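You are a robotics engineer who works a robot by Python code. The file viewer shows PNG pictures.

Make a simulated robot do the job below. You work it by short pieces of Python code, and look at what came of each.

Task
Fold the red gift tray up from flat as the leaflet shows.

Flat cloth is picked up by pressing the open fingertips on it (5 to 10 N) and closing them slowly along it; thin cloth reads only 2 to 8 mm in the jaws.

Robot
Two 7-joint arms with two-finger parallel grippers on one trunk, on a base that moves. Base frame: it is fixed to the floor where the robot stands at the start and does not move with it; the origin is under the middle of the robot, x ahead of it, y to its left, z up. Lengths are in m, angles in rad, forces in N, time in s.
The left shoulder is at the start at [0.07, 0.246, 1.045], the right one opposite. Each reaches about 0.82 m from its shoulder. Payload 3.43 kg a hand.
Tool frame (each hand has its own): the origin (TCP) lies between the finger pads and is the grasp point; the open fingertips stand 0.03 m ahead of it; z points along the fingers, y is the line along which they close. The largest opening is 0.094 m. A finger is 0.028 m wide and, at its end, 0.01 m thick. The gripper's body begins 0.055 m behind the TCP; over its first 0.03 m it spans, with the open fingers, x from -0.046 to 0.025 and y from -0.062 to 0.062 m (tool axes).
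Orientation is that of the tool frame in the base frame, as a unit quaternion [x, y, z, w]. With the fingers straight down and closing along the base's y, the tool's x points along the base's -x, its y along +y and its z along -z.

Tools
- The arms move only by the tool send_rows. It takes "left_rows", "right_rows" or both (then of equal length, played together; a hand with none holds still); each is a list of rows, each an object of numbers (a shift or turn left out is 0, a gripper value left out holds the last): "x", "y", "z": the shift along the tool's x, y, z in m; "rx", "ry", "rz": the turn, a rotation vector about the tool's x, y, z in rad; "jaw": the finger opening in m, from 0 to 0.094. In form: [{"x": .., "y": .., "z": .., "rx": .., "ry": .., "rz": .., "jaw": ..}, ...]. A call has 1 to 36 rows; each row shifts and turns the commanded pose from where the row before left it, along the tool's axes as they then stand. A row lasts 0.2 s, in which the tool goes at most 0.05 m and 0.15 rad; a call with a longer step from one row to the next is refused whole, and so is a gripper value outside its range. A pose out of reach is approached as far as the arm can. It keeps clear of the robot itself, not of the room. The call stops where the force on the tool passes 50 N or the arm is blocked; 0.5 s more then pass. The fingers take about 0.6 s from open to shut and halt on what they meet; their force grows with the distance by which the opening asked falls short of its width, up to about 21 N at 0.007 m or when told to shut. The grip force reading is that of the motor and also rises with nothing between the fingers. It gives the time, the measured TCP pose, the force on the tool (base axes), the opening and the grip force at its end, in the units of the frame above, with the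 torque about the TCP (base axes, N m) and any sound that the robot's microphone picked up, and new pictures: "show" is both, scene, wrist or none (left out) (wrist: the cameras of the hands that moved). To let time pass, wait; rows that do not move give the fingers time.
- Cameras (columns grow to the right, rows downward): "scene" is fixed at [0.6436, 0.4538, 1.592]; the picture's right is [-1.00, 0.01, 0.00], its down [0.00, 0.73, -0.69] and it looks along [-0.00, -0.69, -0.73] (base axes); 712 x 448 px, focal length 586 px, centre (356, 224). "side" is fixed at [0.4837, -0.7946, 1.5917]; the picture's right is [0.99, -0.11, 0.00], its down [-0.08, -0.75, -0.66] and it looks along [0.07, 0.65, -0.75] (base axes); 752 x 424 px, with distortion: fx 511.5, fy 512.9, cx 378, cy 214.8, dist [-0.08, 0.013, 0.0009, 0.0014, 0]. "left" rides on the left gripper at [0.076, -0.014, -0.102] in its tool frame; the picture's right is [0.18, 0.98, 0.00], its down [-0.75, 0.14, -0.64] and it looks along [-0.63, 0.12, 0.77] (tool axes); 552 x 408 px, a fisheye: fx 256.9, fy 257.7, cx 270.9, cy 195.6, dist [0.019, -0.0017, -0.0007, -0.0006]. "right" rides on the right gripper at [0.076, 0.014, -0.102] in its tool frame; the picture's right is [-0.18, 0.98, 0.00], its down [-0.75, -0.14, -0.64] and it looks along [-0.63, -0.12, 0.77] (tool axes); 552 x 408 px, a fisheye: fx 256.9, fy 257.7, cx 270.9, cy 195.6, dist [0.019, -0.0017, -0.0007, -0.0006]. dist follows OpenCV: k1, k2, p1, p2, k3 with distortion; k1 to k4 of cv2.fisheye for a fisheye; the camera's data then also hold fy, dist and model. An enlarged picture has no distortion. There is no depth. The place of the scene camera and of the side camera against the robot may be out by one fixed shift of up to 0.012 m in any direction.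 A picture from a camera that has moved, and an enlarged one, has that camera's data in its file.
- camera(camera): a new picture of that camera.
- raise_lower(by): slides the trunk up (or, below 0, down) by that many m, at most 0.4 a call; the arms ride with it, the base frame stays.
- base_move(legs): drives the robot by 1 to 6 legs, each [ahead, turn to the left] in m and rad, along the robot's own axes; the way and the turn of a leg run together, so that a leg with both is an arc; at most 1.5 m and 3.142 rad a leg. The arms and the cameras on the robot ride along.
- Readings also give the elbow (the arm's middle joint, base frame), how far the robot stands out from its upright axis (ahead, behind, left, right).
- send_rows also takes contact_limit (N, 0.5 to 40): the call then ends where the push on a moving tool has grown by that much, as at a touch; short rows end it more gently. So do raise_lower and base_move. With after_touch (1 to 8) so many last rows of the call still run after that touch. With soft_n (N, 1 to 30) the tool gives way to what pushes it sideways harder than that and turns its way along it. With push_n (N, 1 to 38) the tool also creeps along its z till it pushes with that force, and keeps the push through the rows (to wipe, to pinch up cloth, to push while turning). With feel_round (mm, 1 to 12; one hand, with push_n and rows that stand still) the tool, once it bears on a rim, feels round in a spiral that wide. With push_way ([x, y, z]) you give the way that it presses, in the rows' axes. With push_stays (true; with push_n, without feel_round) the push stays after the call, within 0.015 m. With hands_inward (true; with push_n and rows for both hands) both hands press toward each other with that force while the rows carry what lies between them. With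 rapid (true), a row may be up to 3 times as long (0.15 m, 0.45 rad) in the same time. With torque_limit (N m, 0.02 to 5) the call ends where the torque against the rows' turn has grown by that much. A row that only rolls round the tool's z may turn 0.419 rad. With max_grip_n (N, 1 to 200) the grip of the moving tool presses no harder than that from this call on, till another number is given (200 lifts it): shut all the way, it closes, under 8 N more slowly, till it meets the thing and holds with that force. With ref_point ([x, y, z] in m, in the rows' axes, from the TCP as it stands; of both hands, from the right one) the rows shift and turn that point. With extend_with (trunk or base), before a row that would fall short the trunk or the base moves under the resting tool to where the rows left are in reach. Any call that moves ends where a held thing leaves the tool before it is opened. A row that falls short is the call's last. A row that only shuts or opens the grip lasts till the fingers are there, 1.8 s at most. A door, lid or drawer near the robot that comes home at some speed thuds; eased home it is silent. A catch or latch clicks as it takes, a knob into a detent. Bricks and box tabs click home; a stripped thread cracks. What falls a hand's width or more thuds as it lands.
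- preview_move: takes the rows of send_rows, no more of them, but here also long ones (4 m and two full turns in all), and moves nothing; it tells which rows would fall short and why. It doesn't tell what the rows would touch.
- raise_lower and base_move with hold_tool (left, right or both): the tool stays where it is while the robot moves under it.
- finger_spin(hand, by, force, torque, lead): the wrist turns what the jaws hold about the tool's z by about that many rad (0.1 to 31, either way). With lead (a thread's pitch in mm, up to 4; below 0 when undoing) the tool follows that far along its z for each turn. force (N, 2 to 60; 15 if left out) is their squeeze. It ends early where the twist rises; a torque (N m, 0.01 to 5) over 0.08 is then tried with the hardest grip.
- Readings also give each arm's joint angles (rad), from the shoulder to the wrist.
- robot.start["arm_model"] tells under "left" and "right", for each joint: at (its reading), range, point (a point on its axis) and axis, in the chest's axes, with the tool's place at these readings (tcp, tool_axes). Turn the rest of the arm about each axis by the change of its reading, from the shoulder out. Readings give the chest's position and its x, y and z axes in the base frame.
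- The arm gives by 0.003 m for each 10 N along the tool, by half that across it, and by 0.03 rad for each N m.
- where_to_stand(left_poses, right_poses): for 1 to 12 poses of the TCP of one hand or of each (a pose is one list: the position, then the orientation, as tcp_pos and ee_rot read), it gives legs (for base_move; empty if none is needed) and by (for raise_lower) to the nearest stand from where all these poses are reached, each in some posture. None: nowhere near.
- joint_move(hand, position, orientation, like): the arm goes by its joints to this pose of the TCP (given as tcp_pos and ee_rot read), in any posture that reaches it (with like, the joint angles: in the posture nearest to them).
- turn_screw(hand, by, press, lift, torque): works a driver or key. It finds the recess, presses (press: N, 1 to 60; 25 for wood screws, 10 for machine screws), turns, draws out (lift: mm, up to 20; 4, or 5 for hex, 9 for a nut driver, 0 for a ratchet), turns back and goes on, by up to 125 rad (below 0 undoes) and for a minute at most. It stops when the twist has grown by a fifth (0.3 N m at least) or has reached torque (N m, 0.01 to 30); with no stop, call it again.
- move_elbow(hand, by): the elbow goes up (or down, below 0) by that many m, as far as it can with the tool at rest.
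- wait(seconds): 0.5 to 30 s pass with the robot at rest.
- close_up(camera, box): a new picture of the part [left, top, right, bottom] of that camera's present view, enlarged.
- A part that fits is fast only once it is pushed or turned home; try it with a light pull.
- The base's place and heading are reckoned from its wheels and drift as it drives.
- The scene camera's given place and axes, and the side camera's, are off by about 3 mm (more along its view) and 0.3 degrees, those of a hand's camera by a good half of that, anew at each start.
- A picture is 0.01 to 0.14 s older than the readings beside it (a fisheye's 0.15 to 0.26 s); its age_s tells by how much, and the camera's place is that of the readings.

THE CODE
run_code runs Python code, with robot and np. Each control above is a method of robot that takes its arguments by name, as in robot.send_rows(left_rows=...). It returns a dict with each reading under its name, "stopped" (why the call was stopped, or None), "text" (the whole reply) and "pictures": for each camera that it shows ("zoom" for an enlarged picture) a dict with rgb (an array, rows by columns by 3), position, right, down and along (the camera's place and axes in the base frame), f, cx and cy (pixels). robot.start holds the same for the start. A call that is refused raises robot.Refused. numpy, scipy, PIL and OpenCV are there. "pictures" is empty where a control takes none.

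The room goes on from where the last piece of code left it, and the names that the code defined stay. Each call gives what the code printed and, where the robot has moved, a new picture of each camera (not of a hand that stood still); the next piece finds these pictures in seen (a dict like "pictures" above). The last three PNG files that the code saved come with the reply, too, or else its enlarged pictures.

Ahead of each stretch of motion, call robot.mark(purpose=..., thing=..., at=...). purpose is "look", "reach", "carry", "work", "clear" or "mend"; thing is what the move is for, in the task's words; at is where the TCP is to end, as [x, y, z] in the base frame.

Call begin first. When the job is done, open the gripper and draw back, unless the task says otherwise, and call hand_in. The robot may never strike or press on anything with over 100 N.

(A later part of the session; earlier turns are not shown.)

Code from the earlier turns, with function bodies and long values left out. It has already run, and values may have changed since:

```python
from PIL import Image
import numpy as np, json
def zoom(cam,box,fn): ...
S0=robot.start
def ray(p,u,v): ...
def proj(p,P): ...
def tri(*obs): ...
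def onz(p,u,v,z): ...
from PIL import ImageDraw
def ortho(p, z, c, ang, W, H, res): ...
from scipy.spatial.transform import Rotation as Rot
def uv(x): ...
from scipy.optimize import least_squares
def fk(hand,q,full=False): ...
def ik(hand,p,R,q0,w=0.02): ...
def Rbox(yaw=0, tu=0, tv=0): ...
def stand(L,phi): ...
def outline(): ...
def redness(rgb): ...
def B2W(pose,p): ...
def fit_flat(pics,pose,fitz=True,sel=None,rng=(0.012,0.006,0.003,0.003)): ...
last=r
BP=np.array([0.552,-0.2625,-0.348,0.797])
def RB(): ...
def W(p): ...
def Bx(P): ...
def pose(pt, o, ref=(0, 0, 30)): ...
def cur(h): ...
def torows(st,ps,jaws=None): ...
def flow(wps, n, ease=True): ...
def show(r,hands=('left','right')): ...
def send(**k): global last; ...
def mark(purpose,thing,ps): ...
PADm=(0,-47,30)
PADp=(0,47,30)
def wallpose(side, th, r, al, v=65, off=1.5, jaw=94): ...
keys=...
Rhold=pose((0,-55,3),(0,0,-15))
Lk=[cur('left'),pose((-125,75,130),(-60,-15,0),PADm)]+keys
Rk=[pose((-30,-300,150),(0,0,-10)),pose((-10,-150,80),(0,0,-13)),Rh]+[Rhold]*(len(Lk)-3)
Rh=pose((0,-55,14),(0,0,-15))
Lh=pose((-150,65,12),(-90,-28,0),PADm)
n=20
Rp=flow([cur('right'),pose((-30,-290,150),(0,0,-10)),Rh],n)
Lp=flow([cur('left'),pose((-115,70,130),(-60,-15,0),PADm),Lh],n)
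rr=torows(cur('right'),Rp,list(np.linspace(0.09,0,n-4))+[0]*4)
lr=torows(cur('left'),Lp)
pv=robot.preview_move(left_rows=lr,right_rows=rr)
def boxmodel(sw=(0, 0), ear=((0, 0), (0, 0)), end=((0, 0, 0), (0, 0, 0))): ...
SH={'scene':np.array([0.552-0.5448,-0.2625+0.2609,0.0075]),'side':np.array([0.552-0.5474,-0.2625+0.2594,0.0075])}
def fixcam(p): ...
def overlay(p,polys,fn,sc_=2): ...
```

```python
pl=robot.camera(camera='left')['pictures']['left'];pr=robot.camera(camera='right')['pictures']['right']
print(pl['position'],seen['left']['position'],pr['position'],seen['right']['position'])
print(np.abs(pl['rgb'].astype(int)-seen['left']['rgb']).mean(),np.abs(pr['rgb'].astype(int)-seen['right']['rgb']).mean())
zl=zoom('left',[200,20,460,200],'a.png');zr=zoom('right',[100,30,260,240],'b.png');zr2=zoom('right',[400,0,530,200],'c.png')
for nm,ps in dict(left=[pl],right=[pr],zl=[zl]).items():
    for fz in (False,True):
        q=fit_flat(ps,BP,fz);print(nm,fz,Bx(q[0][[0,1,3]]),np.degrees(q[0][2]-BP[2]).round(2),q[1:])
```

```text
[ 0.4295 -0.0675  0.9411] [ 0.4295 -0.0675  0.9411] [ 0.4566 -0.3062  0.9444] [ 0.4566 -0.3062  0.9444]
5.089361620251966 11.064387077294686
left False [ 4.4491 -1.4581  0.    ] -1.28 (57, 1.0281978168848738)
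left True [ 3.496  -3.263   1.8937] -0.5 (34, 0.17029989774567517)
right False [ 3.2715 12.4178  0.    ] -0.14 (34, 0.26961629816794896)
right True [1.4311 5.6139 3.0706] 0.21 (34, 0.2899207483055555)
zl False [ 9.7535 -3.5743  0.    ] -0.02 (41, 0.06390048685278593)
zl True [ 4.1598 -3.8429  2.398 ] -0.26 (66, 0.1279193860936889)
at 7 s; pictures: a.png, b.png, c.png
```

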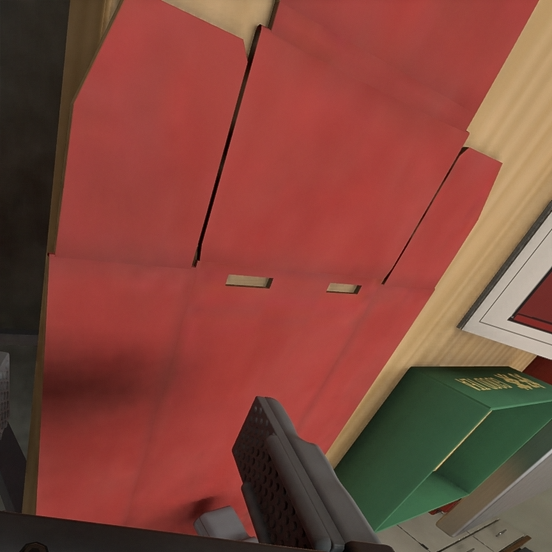

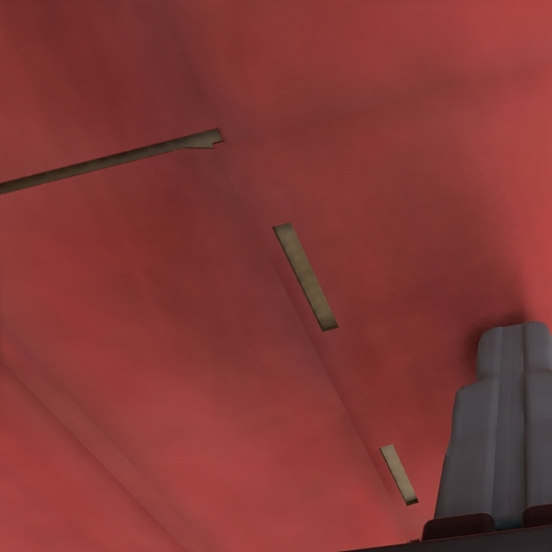

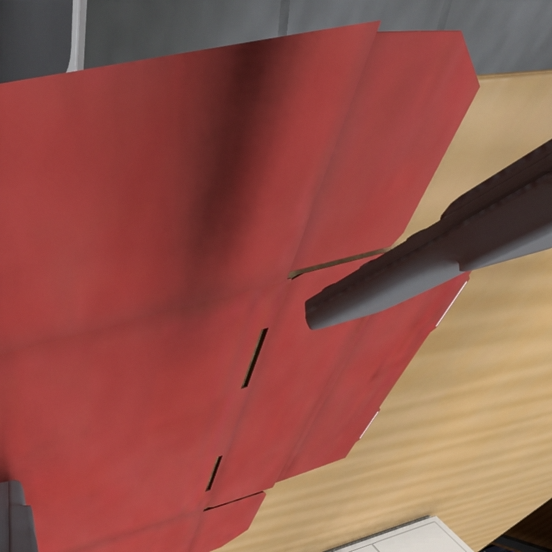

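```python
OFF={'left':np.array([4.0,-3.8,2.4]),'right':np.array([1.4,5.6,3.0])}
def hp(h,pt,o,ref=(0,0,30)): return pose(np.array(pt,float)+OFF[h],o,ref)
def shift_rows(h,d,n):
    p,R=cur(h);dw=RB()@np.array(d,float)/1000
    return torows((p,R),[(p+dw*(i+1)/n,R) for i in range(n)])
def way(h,d): return [float(x) for x in cur(h)[1].T@RB()@np.array(d,float)]
mark('work','red gift tray (hold the base down)',hp('right',(0,-58,2),(0,0,-15)))
r=send(right_rows=shift_rows('right',(0,0,-18),6),contact_limit=4)
r=send(right_rows=[{}]*6,push_n=18,push_way=way('right',(0,0,-1)),push_stays=True)
```

```text
t 8.4 stopped: stopped in row 5 (right hand): the force on the tool changed by as much as was asked; the commanded pose now lies on the row's line, as far along as the tool got
left tcp [-122.3   65.8   61. ] tip [-108.3   65.7   34.5] z [ 0.466 -0.005 -0.885] y [0.885 0.001 0.466] F [0.6 0.1 0.3] jaw 0.0938 g 0.0
right tcp [ -0.5 -62.3  38.2] tip [ -0.5 -54.6   9.2] z [ 0.001  0.258 -0.966] y [0.001 0.966 0.258] F [0.1 0.4 3.2] jaw 0.0 g 16.1
["right joints allow a turn about the tool's z of: [0.349, -4.363]", "stopped in row 5 (right hand): the force on the tool changed by as much as was asked; the commanded pose now lies on the row's line, as far along as the tool got"]
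t 9.8 stopped: None
left tcp [-124.2   66.2   60.7] tip [-110.2   66.1   34.2] z [ 0.469 -0.004 -0.883] y [0.883 0.001 0.469] F [ 0.4 -0.3 -0.1] jaw 0.0938 g 0.1
right tcp [ -0.4 -61.5  35.7] tip [ -0.3 -53.7   6.7] z [ 0.004  0.26  -0.966] y [-0.002  0.966  0.26 ] F [-1.4  2.4 17.6] jaw 0.0 g 15.7
["right joints allow a turn about the tool's z of: [0.349, -4.363]"]
at 10 s; pictures: scene, right, side
```

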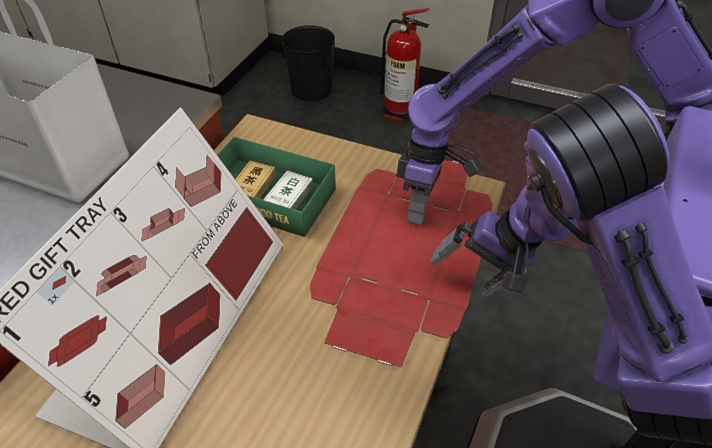

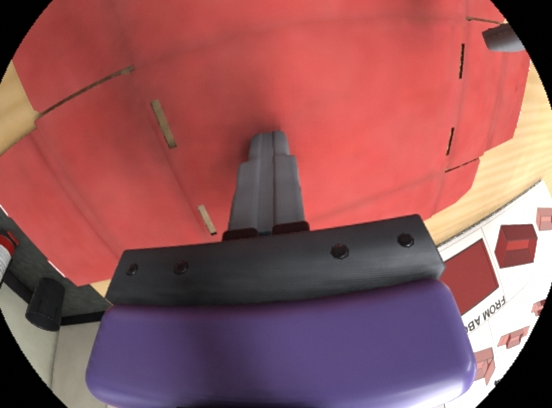

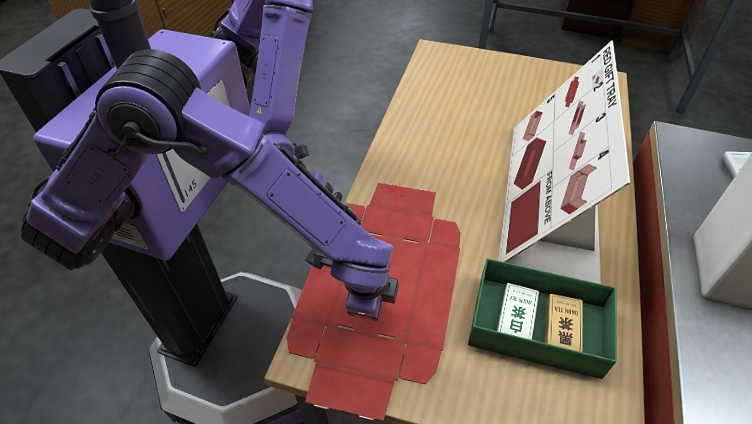

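```python
def pnp_flat(p,obs,x0=(0,0,0,0)):
    # obs: list of (box point mm, pixel); returns offset u,v,z (mm) and yaw (deg)
    def f(x):
        Rz=Rot.from_rotvec([0,0,np.radians(x[3])]).as_matrix()
        return np.concatenate([proj(p,W(Rz@np.array(a,float)+x[:3]))[0]-b for a,b in obs])
    s=least_squares(f,x0);return s.x,np.abs(s.fun).max()
pr=robot.camera(camera='right')['pictures']['right']
zr=zoom('right',[100,30,260,240],'b.png');zr2=zoom('right',[400,0,530,200],'c.png')
for nm,ps in dict(right=[pr],z=[pr,zr,zr2]).items():
    q=fit_flat(ps,BP+[0,0,0,0.004],True);print(nm,Bx(q[0][[0,1,3]]),np.degrees(q[0][2]-BP[2]).round(2),q[1:])
zl=zoom('left',[200,20,460,200],'a.png')
q=fit_flat([zl],BP+[0,0,0,0.002],True);print(Bx(q[0][[0,1,3]]),np.degrees(q[0][2]-BP[2]).round(2),q[1:])
print(last['chest position'],last['chest axes'])
zt=zoom('right',[235,110,305,180],'b.png')
Rr=cur('right');print(proj(zt,Rr[0]+np.array([[0.014,y,z] for y in(-0.009,0,0.009) for z in (0,0.03)])@Rr[1].T))
```

```text
right [0.29   0.5116 2.9963] 0.22 (28, 0.3815461247475005)
z [1.0161 0.6344 2.6393] 0.15 (58, 0.3677558577512771)
[ 2.5062 -2.9793  3.6797] -0.27 (67, 0.1358256063708485)
[0.1403, -0.0319, 1.0452] [[0.9004, -0.4351, 0.0019], [0.4351, 0.9004, -0.0007], [-0.0014, 0.0014, 1.0]]
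[[119.35   421.9622]
 [145.4448 199.6239]
 [263.0991 398.7733]
 [265.8711 178.5598]
 [409.4522 375.1645]
 [388.1193 157.177 ]]
at 10 s; pictures: c.png, a.png, b.png
```

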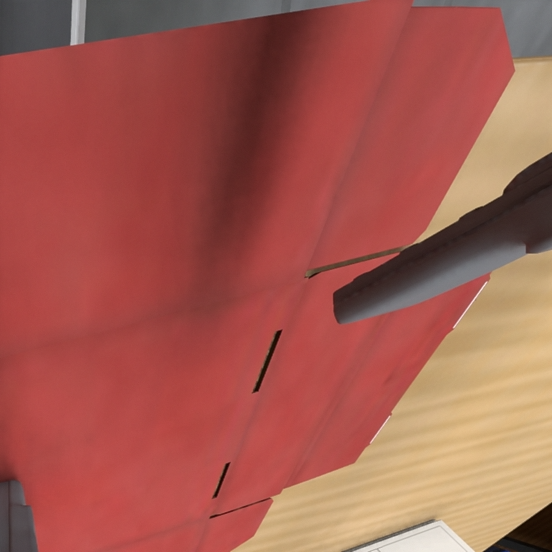

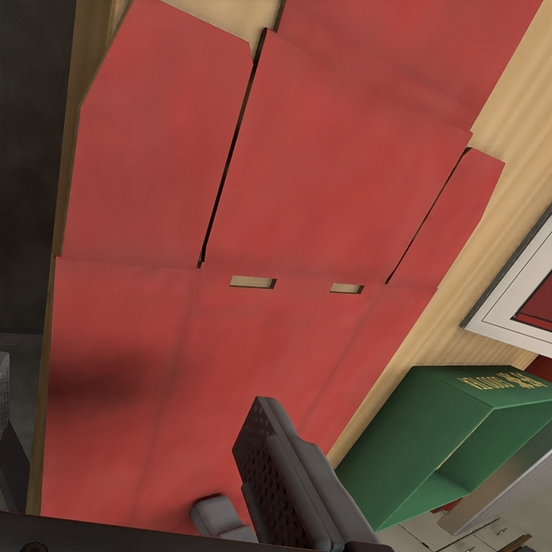

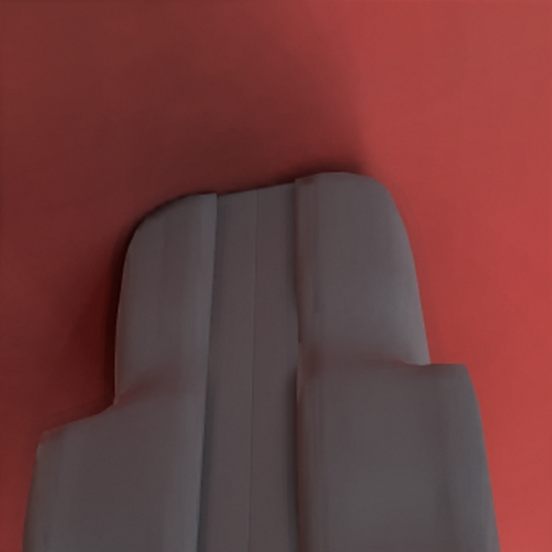

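```python
OFF['left']=np.array([2.5,-3.0,4.5]);OFF['right']=np.array([1.0,0.6,4.0])
def wallP(side,th,ell,al,v=68,jaw=94,gap=0.0):
    t=np.radians(th);a=np.radians(al)
    d=np.array([np.cos(t),np.sin(t)]);n=np.array([np.sin(t),-np.cos(t)])
    E=64*d+1.5*n+np.array([0,-1.5])
    if th+al<=90: P=E+ell*np.array([-np.sin(a),-np.cos(a)])+gap*np.array([np.cos(a),-np.sin(a)])
    else: P=E-ell*d+gap*n
    return hp('left',(side*(71.5+P[0]),v,P[1]),(-90,side*al,0),(0,side*jaw/2,30))
ps=flow([cur('left'),hp('left',(-146,68,-8),(-90,-28,0),PADm),wallP(-1,0,9,28,gap=2)],5)
mark('reach','red gift tray (near side wall)',ps[-1])
r=send(left_rows=torows(cur('left'),ps))
ps=[wallP(-1,t,l,28) for t,l in((3,9),(8,9),(14,9),(20,9),(27,10),(33,11),(38,12))]
mark('work','red gift tray (fold near side wall up)',ps[-1])
r=send(left_rows=torows(cur('left'),ps)+[{}]*2)
```

```text
t 12.2 stopped: None
left tcp [-102.6   63.3   41.3] tip [-88.6  63.2  14.8] z [ 0.469 -0.004 -0.883] y [0.883 0.001 0.469] F [ 0.7 -0.6 -0.9] jaw 0.0938 g 0.0
right tcp [ -0.4 -61.5  35.7] tip [ -0.3 -53.7   6.7] z [ 0.004  0.26  -0.966] y [-0.002  0.966  0.26 ] F [-1.1  2.6 16.3] jaw 0.0 g 16.0
["left joints allow a turn about the tool's z of: [4.014, -2.269]"]
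t 14.1 stopped: None
left tcp [-88.1  66.   75.6] tip [-74.3  66.2  48.9] z [ 0.458  0.005 -0.889] y [ 0.889 -0.007  0.458] F [-5.8  2.9 -1.6] jaw 0.0938 g 0.4
right tcp [  0.8 -60.6  35.6] tip [  1.1 -52.8   6.6] z [ 0.012  0.259 -0.966] y [0.005 0.966 0.26 ] F [ 2.9  2.2 17.4] jaw 0.0 g 16.1
["left joints allow a turn about the tool's z of: [3.84, -2.618]"]
at 14 s; pictures: scene, left, side
```

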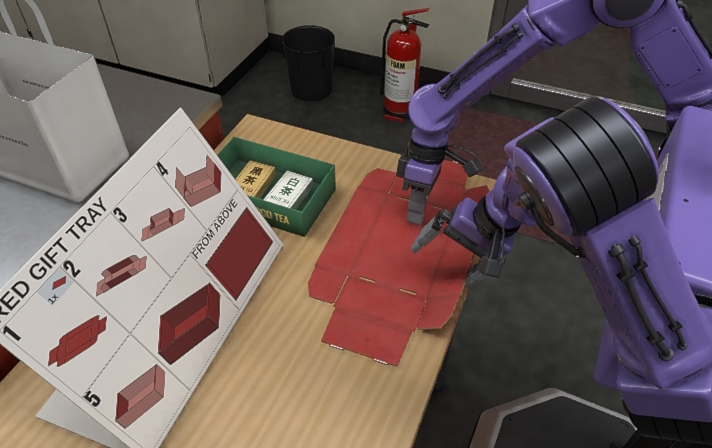

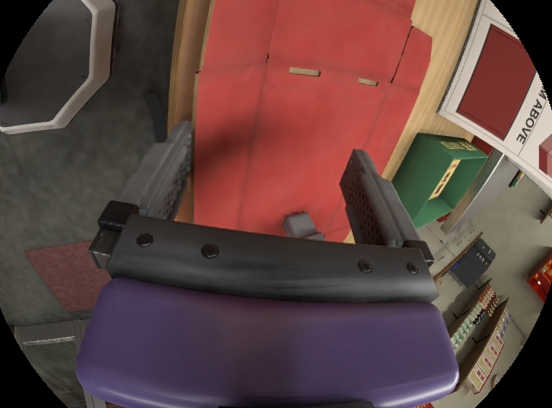

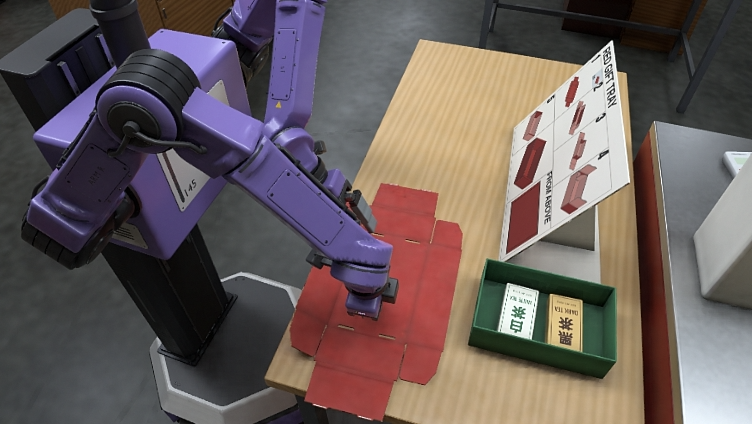

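```python
def refit(pics,sel,fitz=False,init=None):
    pics=[fixcam(p) for p in pics]
    q=fit_flat(pics,BP if init is None else init,fitz,sel=sel)
    print(Bx(q[0][[0,1,3]]).round(1),np.degrees(q[0][2]-BP[2]).round(2),q[1:]);return q[0]
selfar=lambda P:P[:,0]>-0.07
zs=zoom('scene',[290,140,510,380],'b.png');zd=zoom('side',[270,170,480,424],'c.png')
qa=refit([zs],selfar);qb=refit([zd],selfar)
zl=zoom('left',[150,0,460,230],'a.png')
BP0=BP.copy()
BP=(qa+qb)/2
overlay(zs,boxmodel((35,0)),'b.png');overlay(zd,boxmodel((35,0)),'c.png');overlay(zl,boxmodel((35,0)),'a.png')
```

```text
[1.8 0.3 0. ] -1.2 (79, 0.19701293733145886)
[ 3.2 -0.4  0. ] -0.8 (103, 0.23067656216549381)
at 14 s; pictures: b.png, c.png, a.png
```

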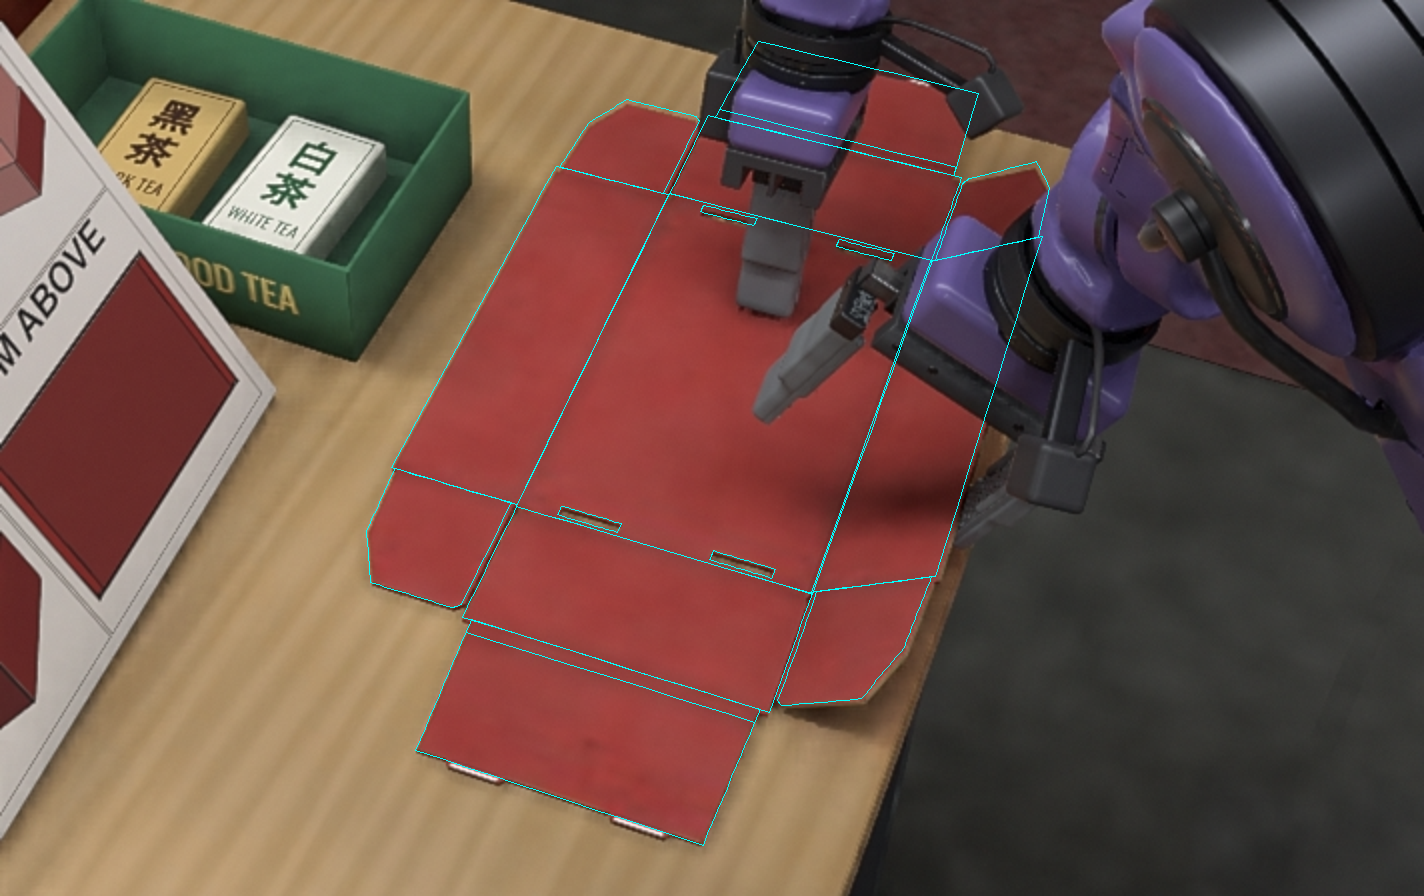

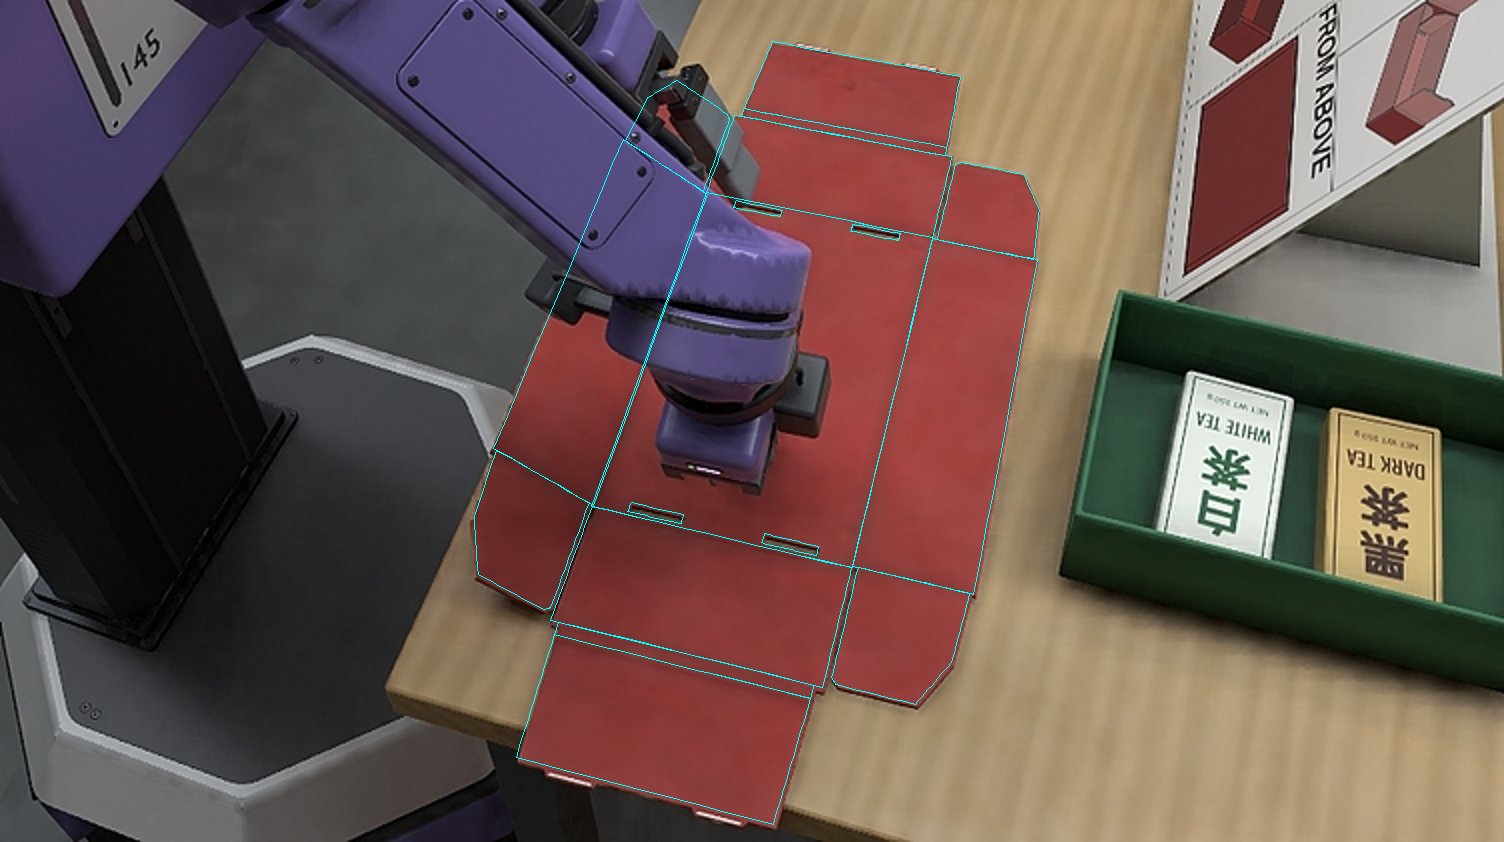

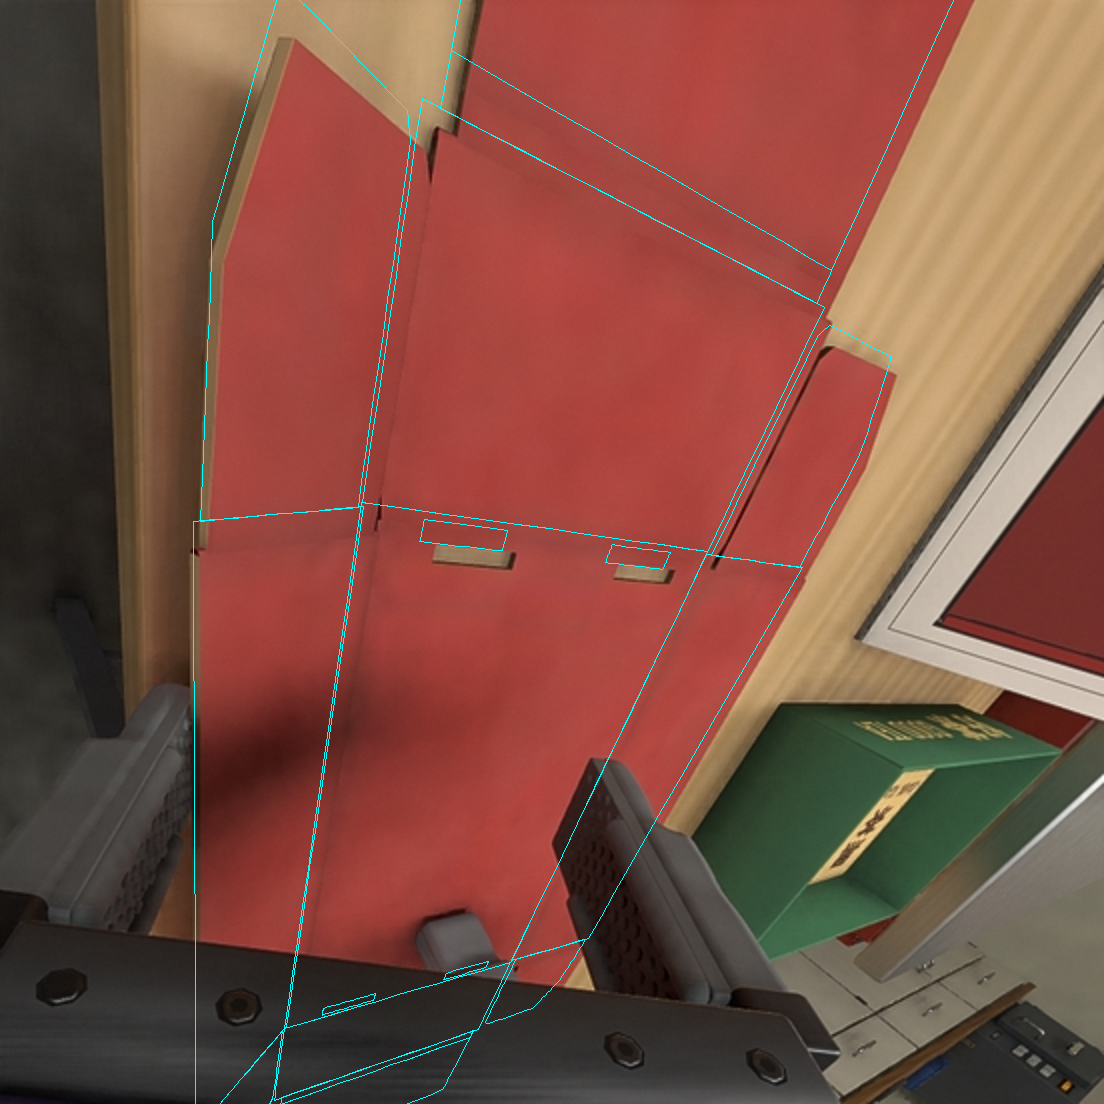

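```python
def tq(side,th,r_):
    F=-(RB().T@np.array(last['left_ft_force']));t=np.radians(th)
    return (-side*F[0]*np.sin(t)+F[2]*np.cos(t))*r_/1000, (side*F[0]*np.cos(t)+F[2]*np.sin(t))
mark('work','red gift tray (hold the base down)',cur('right'))
r=send(right_rows=[{}]*4,push_n=30,push_way=way('right',(0,0,-1)),push_stays=True)
print(tq(-1,33,64))
ps=[wallP(-1,t,l,a) for t,l,a in((42,12,28),(50,12,28),(58,12,27),(66,12,26),(74,12,25),(82,12,23),(90,12,21))]
mark('work','red gift tray (fold near side wall up)',ps[-1])
r=send(left_rows=torows(cur('left'),ps)+[{}]*3)
print(tq(-1,88,52))
zs=zoom('scene',[290,140,510,380],'b.png');zd=zoom('side',[270,170,480,424],'c.png')
qa=refit([zs],selfar);qb=refit([zd],selfar)
overlay(zs,boxmodel((90,0)),'b.png');overlay(zd,boxmodel((90,0)),'c.png')
```

```text
t 15.1 stopped: None
left tcp [-91.9  64.7  76. ] tip [-77.9  65.1  49.5] z [ 0.467  0.012 -0.884] y [0.884 0.014 0.467] F [-4.5  1.4 -2. ] jaw 0.0938 g 0.0
right tcp [ -0.7 -60.6  35.3] tip [ -0.5 -52.7   6.3] z [ 0.008  0.262 -0.965] y [-0.014  0.965  0.262] F [ 2.5  1.5 30. ] jaw 0.0 g 16.4
["right joints allow a turn about the tool's z of: [0.349, -4.363]"]
(np.float64(0.2639281902728453), np.float64(-2.6780582881364117))
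t 17.2 stopped: None
left tcp [-39.2  64.9 103.3] tip [-28.6  64.7  75.2] z [ 0.355 -0.006 -0.935] y [ 0.935 -0.001  0.355] F [-3.8 -2.1  0.4] jaw 0.0938 g 0.0
right tcp [ -0.7 -60.7  35.3] tip [ -0.4 -52.7   6.4] z [ 0.012  0.267 -0.964] y [-0.014  0.964  0.266] F [ 4.2  2.  29.2] jaw 0.0 g 16.2
["left joints allow a turn about the tool's z of: [3.665, -3.142]"]
(np.float64(0.1968379914120438), np.float64(-0.5324310124371946))
[-0.6  0.2  0. ] -0.28 (74, 0.2107502463821742)
[ 0.8 -0.4  0. ] 0.11 (94, 0.1939852792106067)
at 17 s; pictures: scene, left, side, b.png, c.png
```

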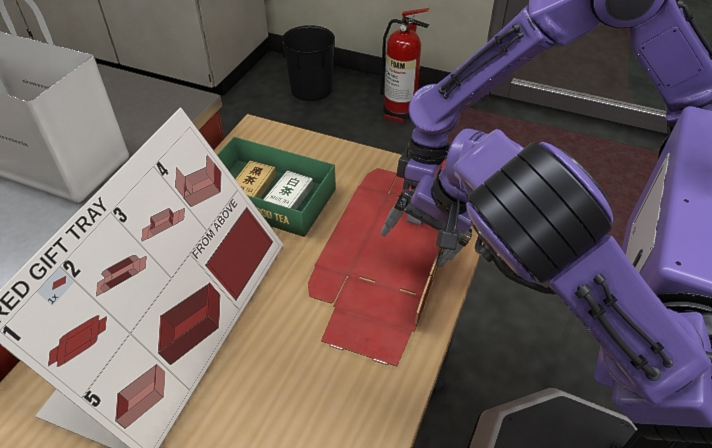

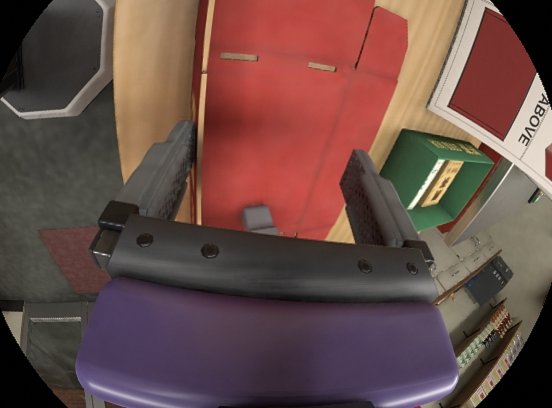

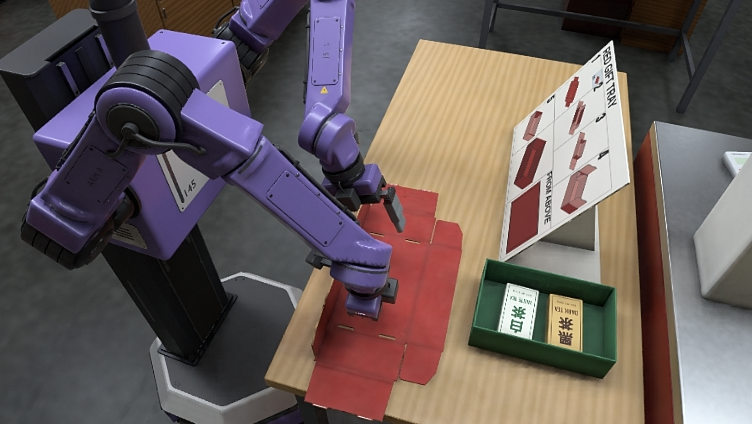

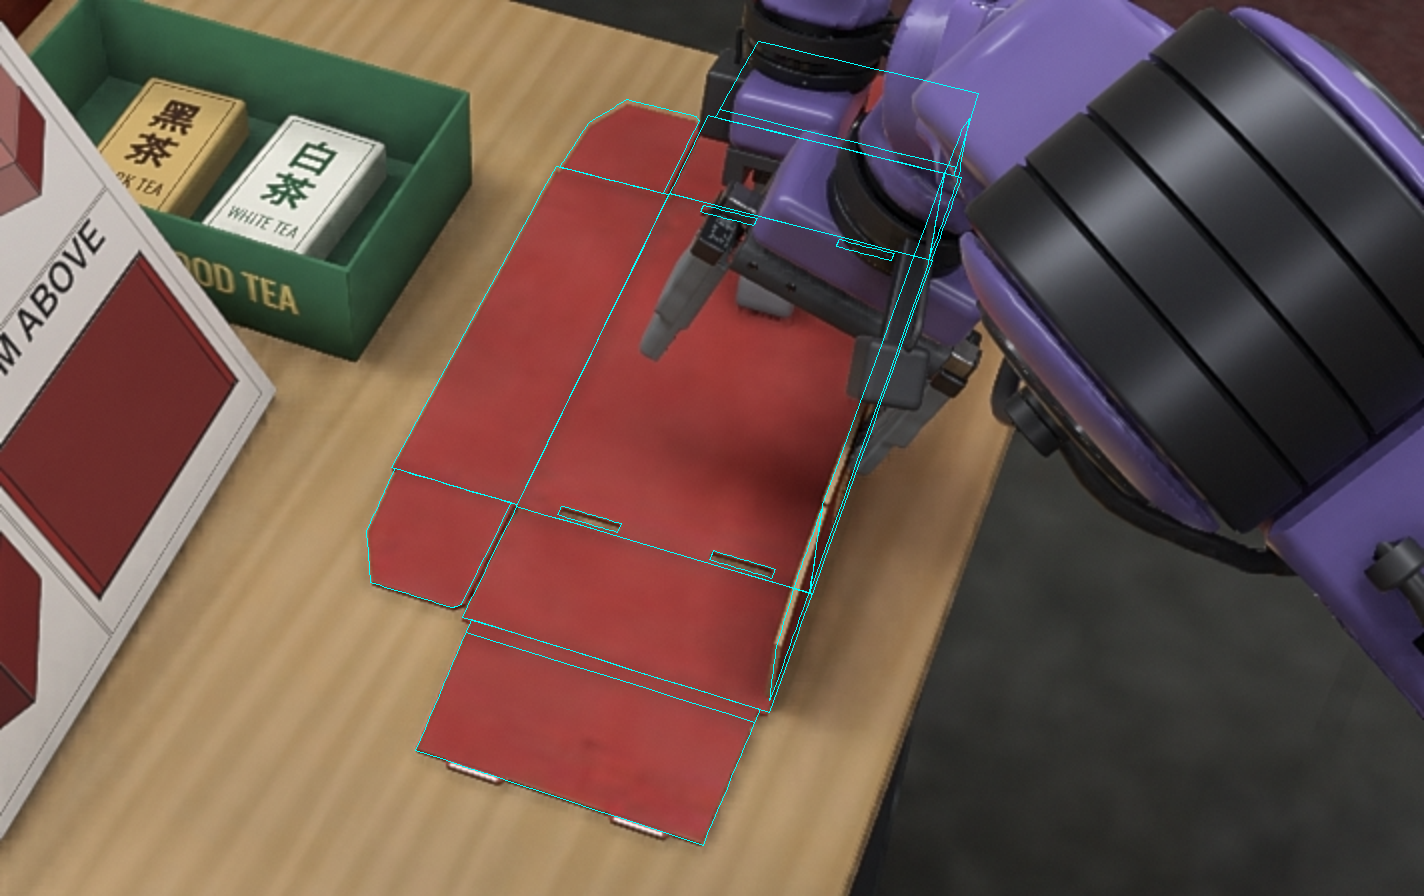

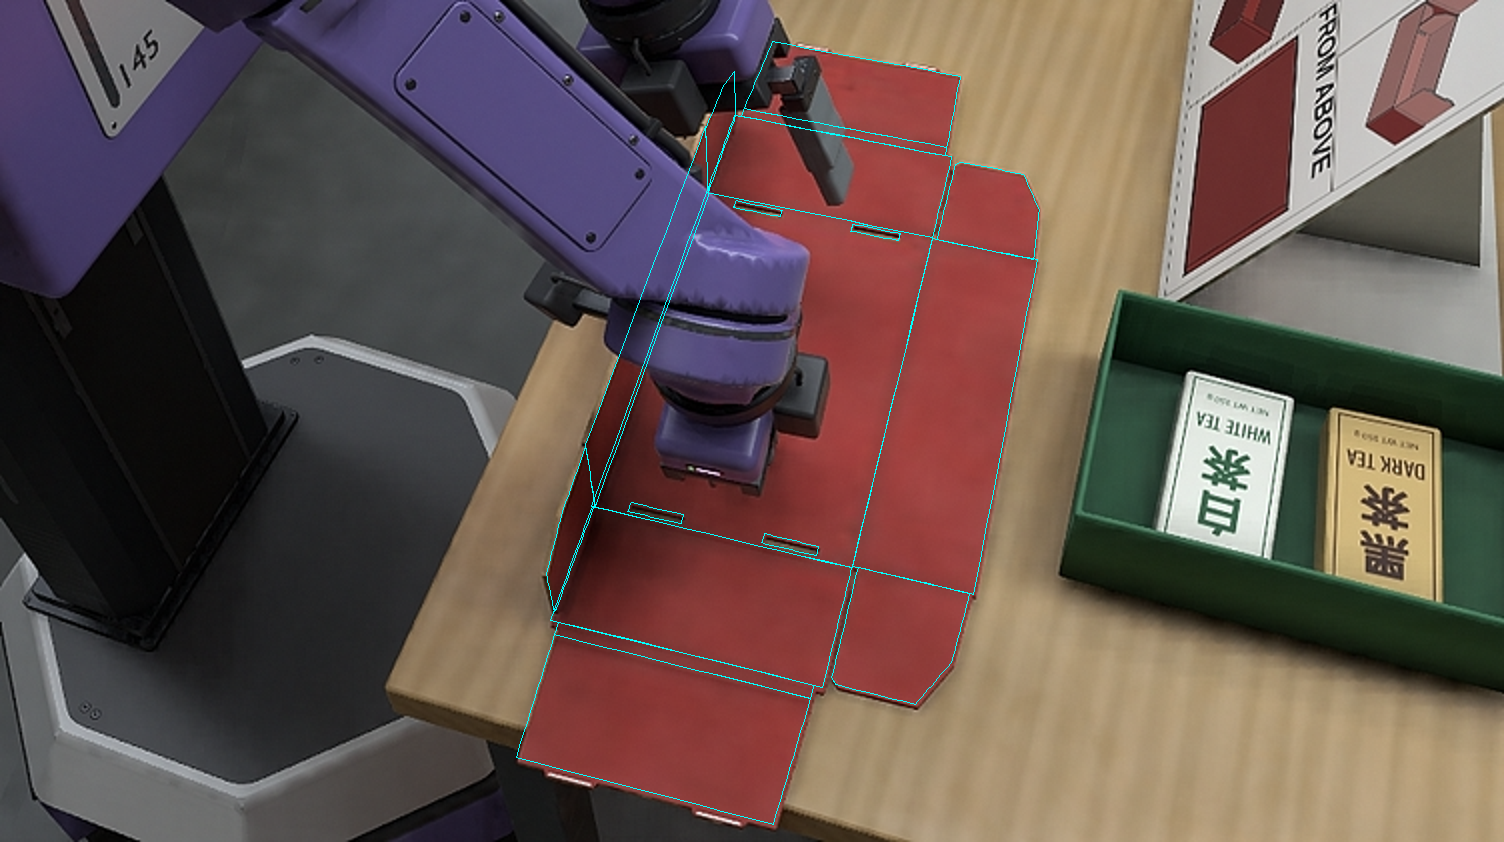

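```python
ps=[wallP(-1,t,l,a) for t,l,a in((98,12,19),(106,12,17),(112,12,15),(116,12,14))]
mark('work','red gift tray (fold near side wall up)',ps[-1])
r=send(left_rows=torows(cur('left'),ps)+[{}]*2)
print(tq(-1,116,52))
za=zoom('scene',[370,220,480,350],'a.png');overlay(za,boxmodel((116,0)),'a.png')
ps=[wallP(-1,t,l,a) for t,l,a in((108,12,13),(96,11,12),(84,10,11))]
mark('clear','red gift tray (near side wall)',ps[-1])
r=send(left_rows=torows(cur('left'),ps)+[{}]*2)
print(tq(-1,84,54))
zs=zoom('scene',[370,220,480,350],'b.png');zd=zoom('side',[280,280,400,390],'c.png')
overlay(zs,boxmodel((90,0)),'b.png');overlay(zd,boxmodel((90,0)),'c.png')
```

```text
t 18.6 stopped: None
left tcp [-6.  66.2 93.2] tip [ 1.2 66.4 64.1] z [ 0.239  0.005 -0.971] y [0.971 0.003 0.239] F [-3.7 -0.6  0.2] jaw 0.0938 g 0.1
right tcp [ -0.7 -60.7  35.3] tip [ -0.5 -52.8   6.3] z [ 0.006  0.262 -0.965] y [-0.013  0.965  0.261] F [ 3.5  1.4 29.2] jaw 0.0 g 16.2
["left joints allow a turn about the tool's z of: [3.491, -3.142]"]
(np.float64(0.17942941642639335), np.float64(1.460432953030092))
t 19.7 stopped: None
left tcp [-35.2  64.6  92.3] tip [-29.2  64.5  62.9] z [ 0.202 -0.001 -0.979] y [ 0.979 -0.     0.202] F [-0.6 -0.   0.1] jaw 0.0938 g 0.1
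right tcp [ -0.7 -60.7  35.3] tip [ -0.5 -52.8   6.3] z [ 0.006  0.262 -0.965] y [-0.013  0.965  0.261] F [ 2.6  2.1 29.6] jaw 0.0 g 15.9
["left joints allow a turn about the tool's z of: [3.665, -3.142]"]
(np.float64(0.033368629357324195), np.float64(-0.16549868481682128))
at 20 s; pictures: scene, left, side, a.png, b.png, c.png
```

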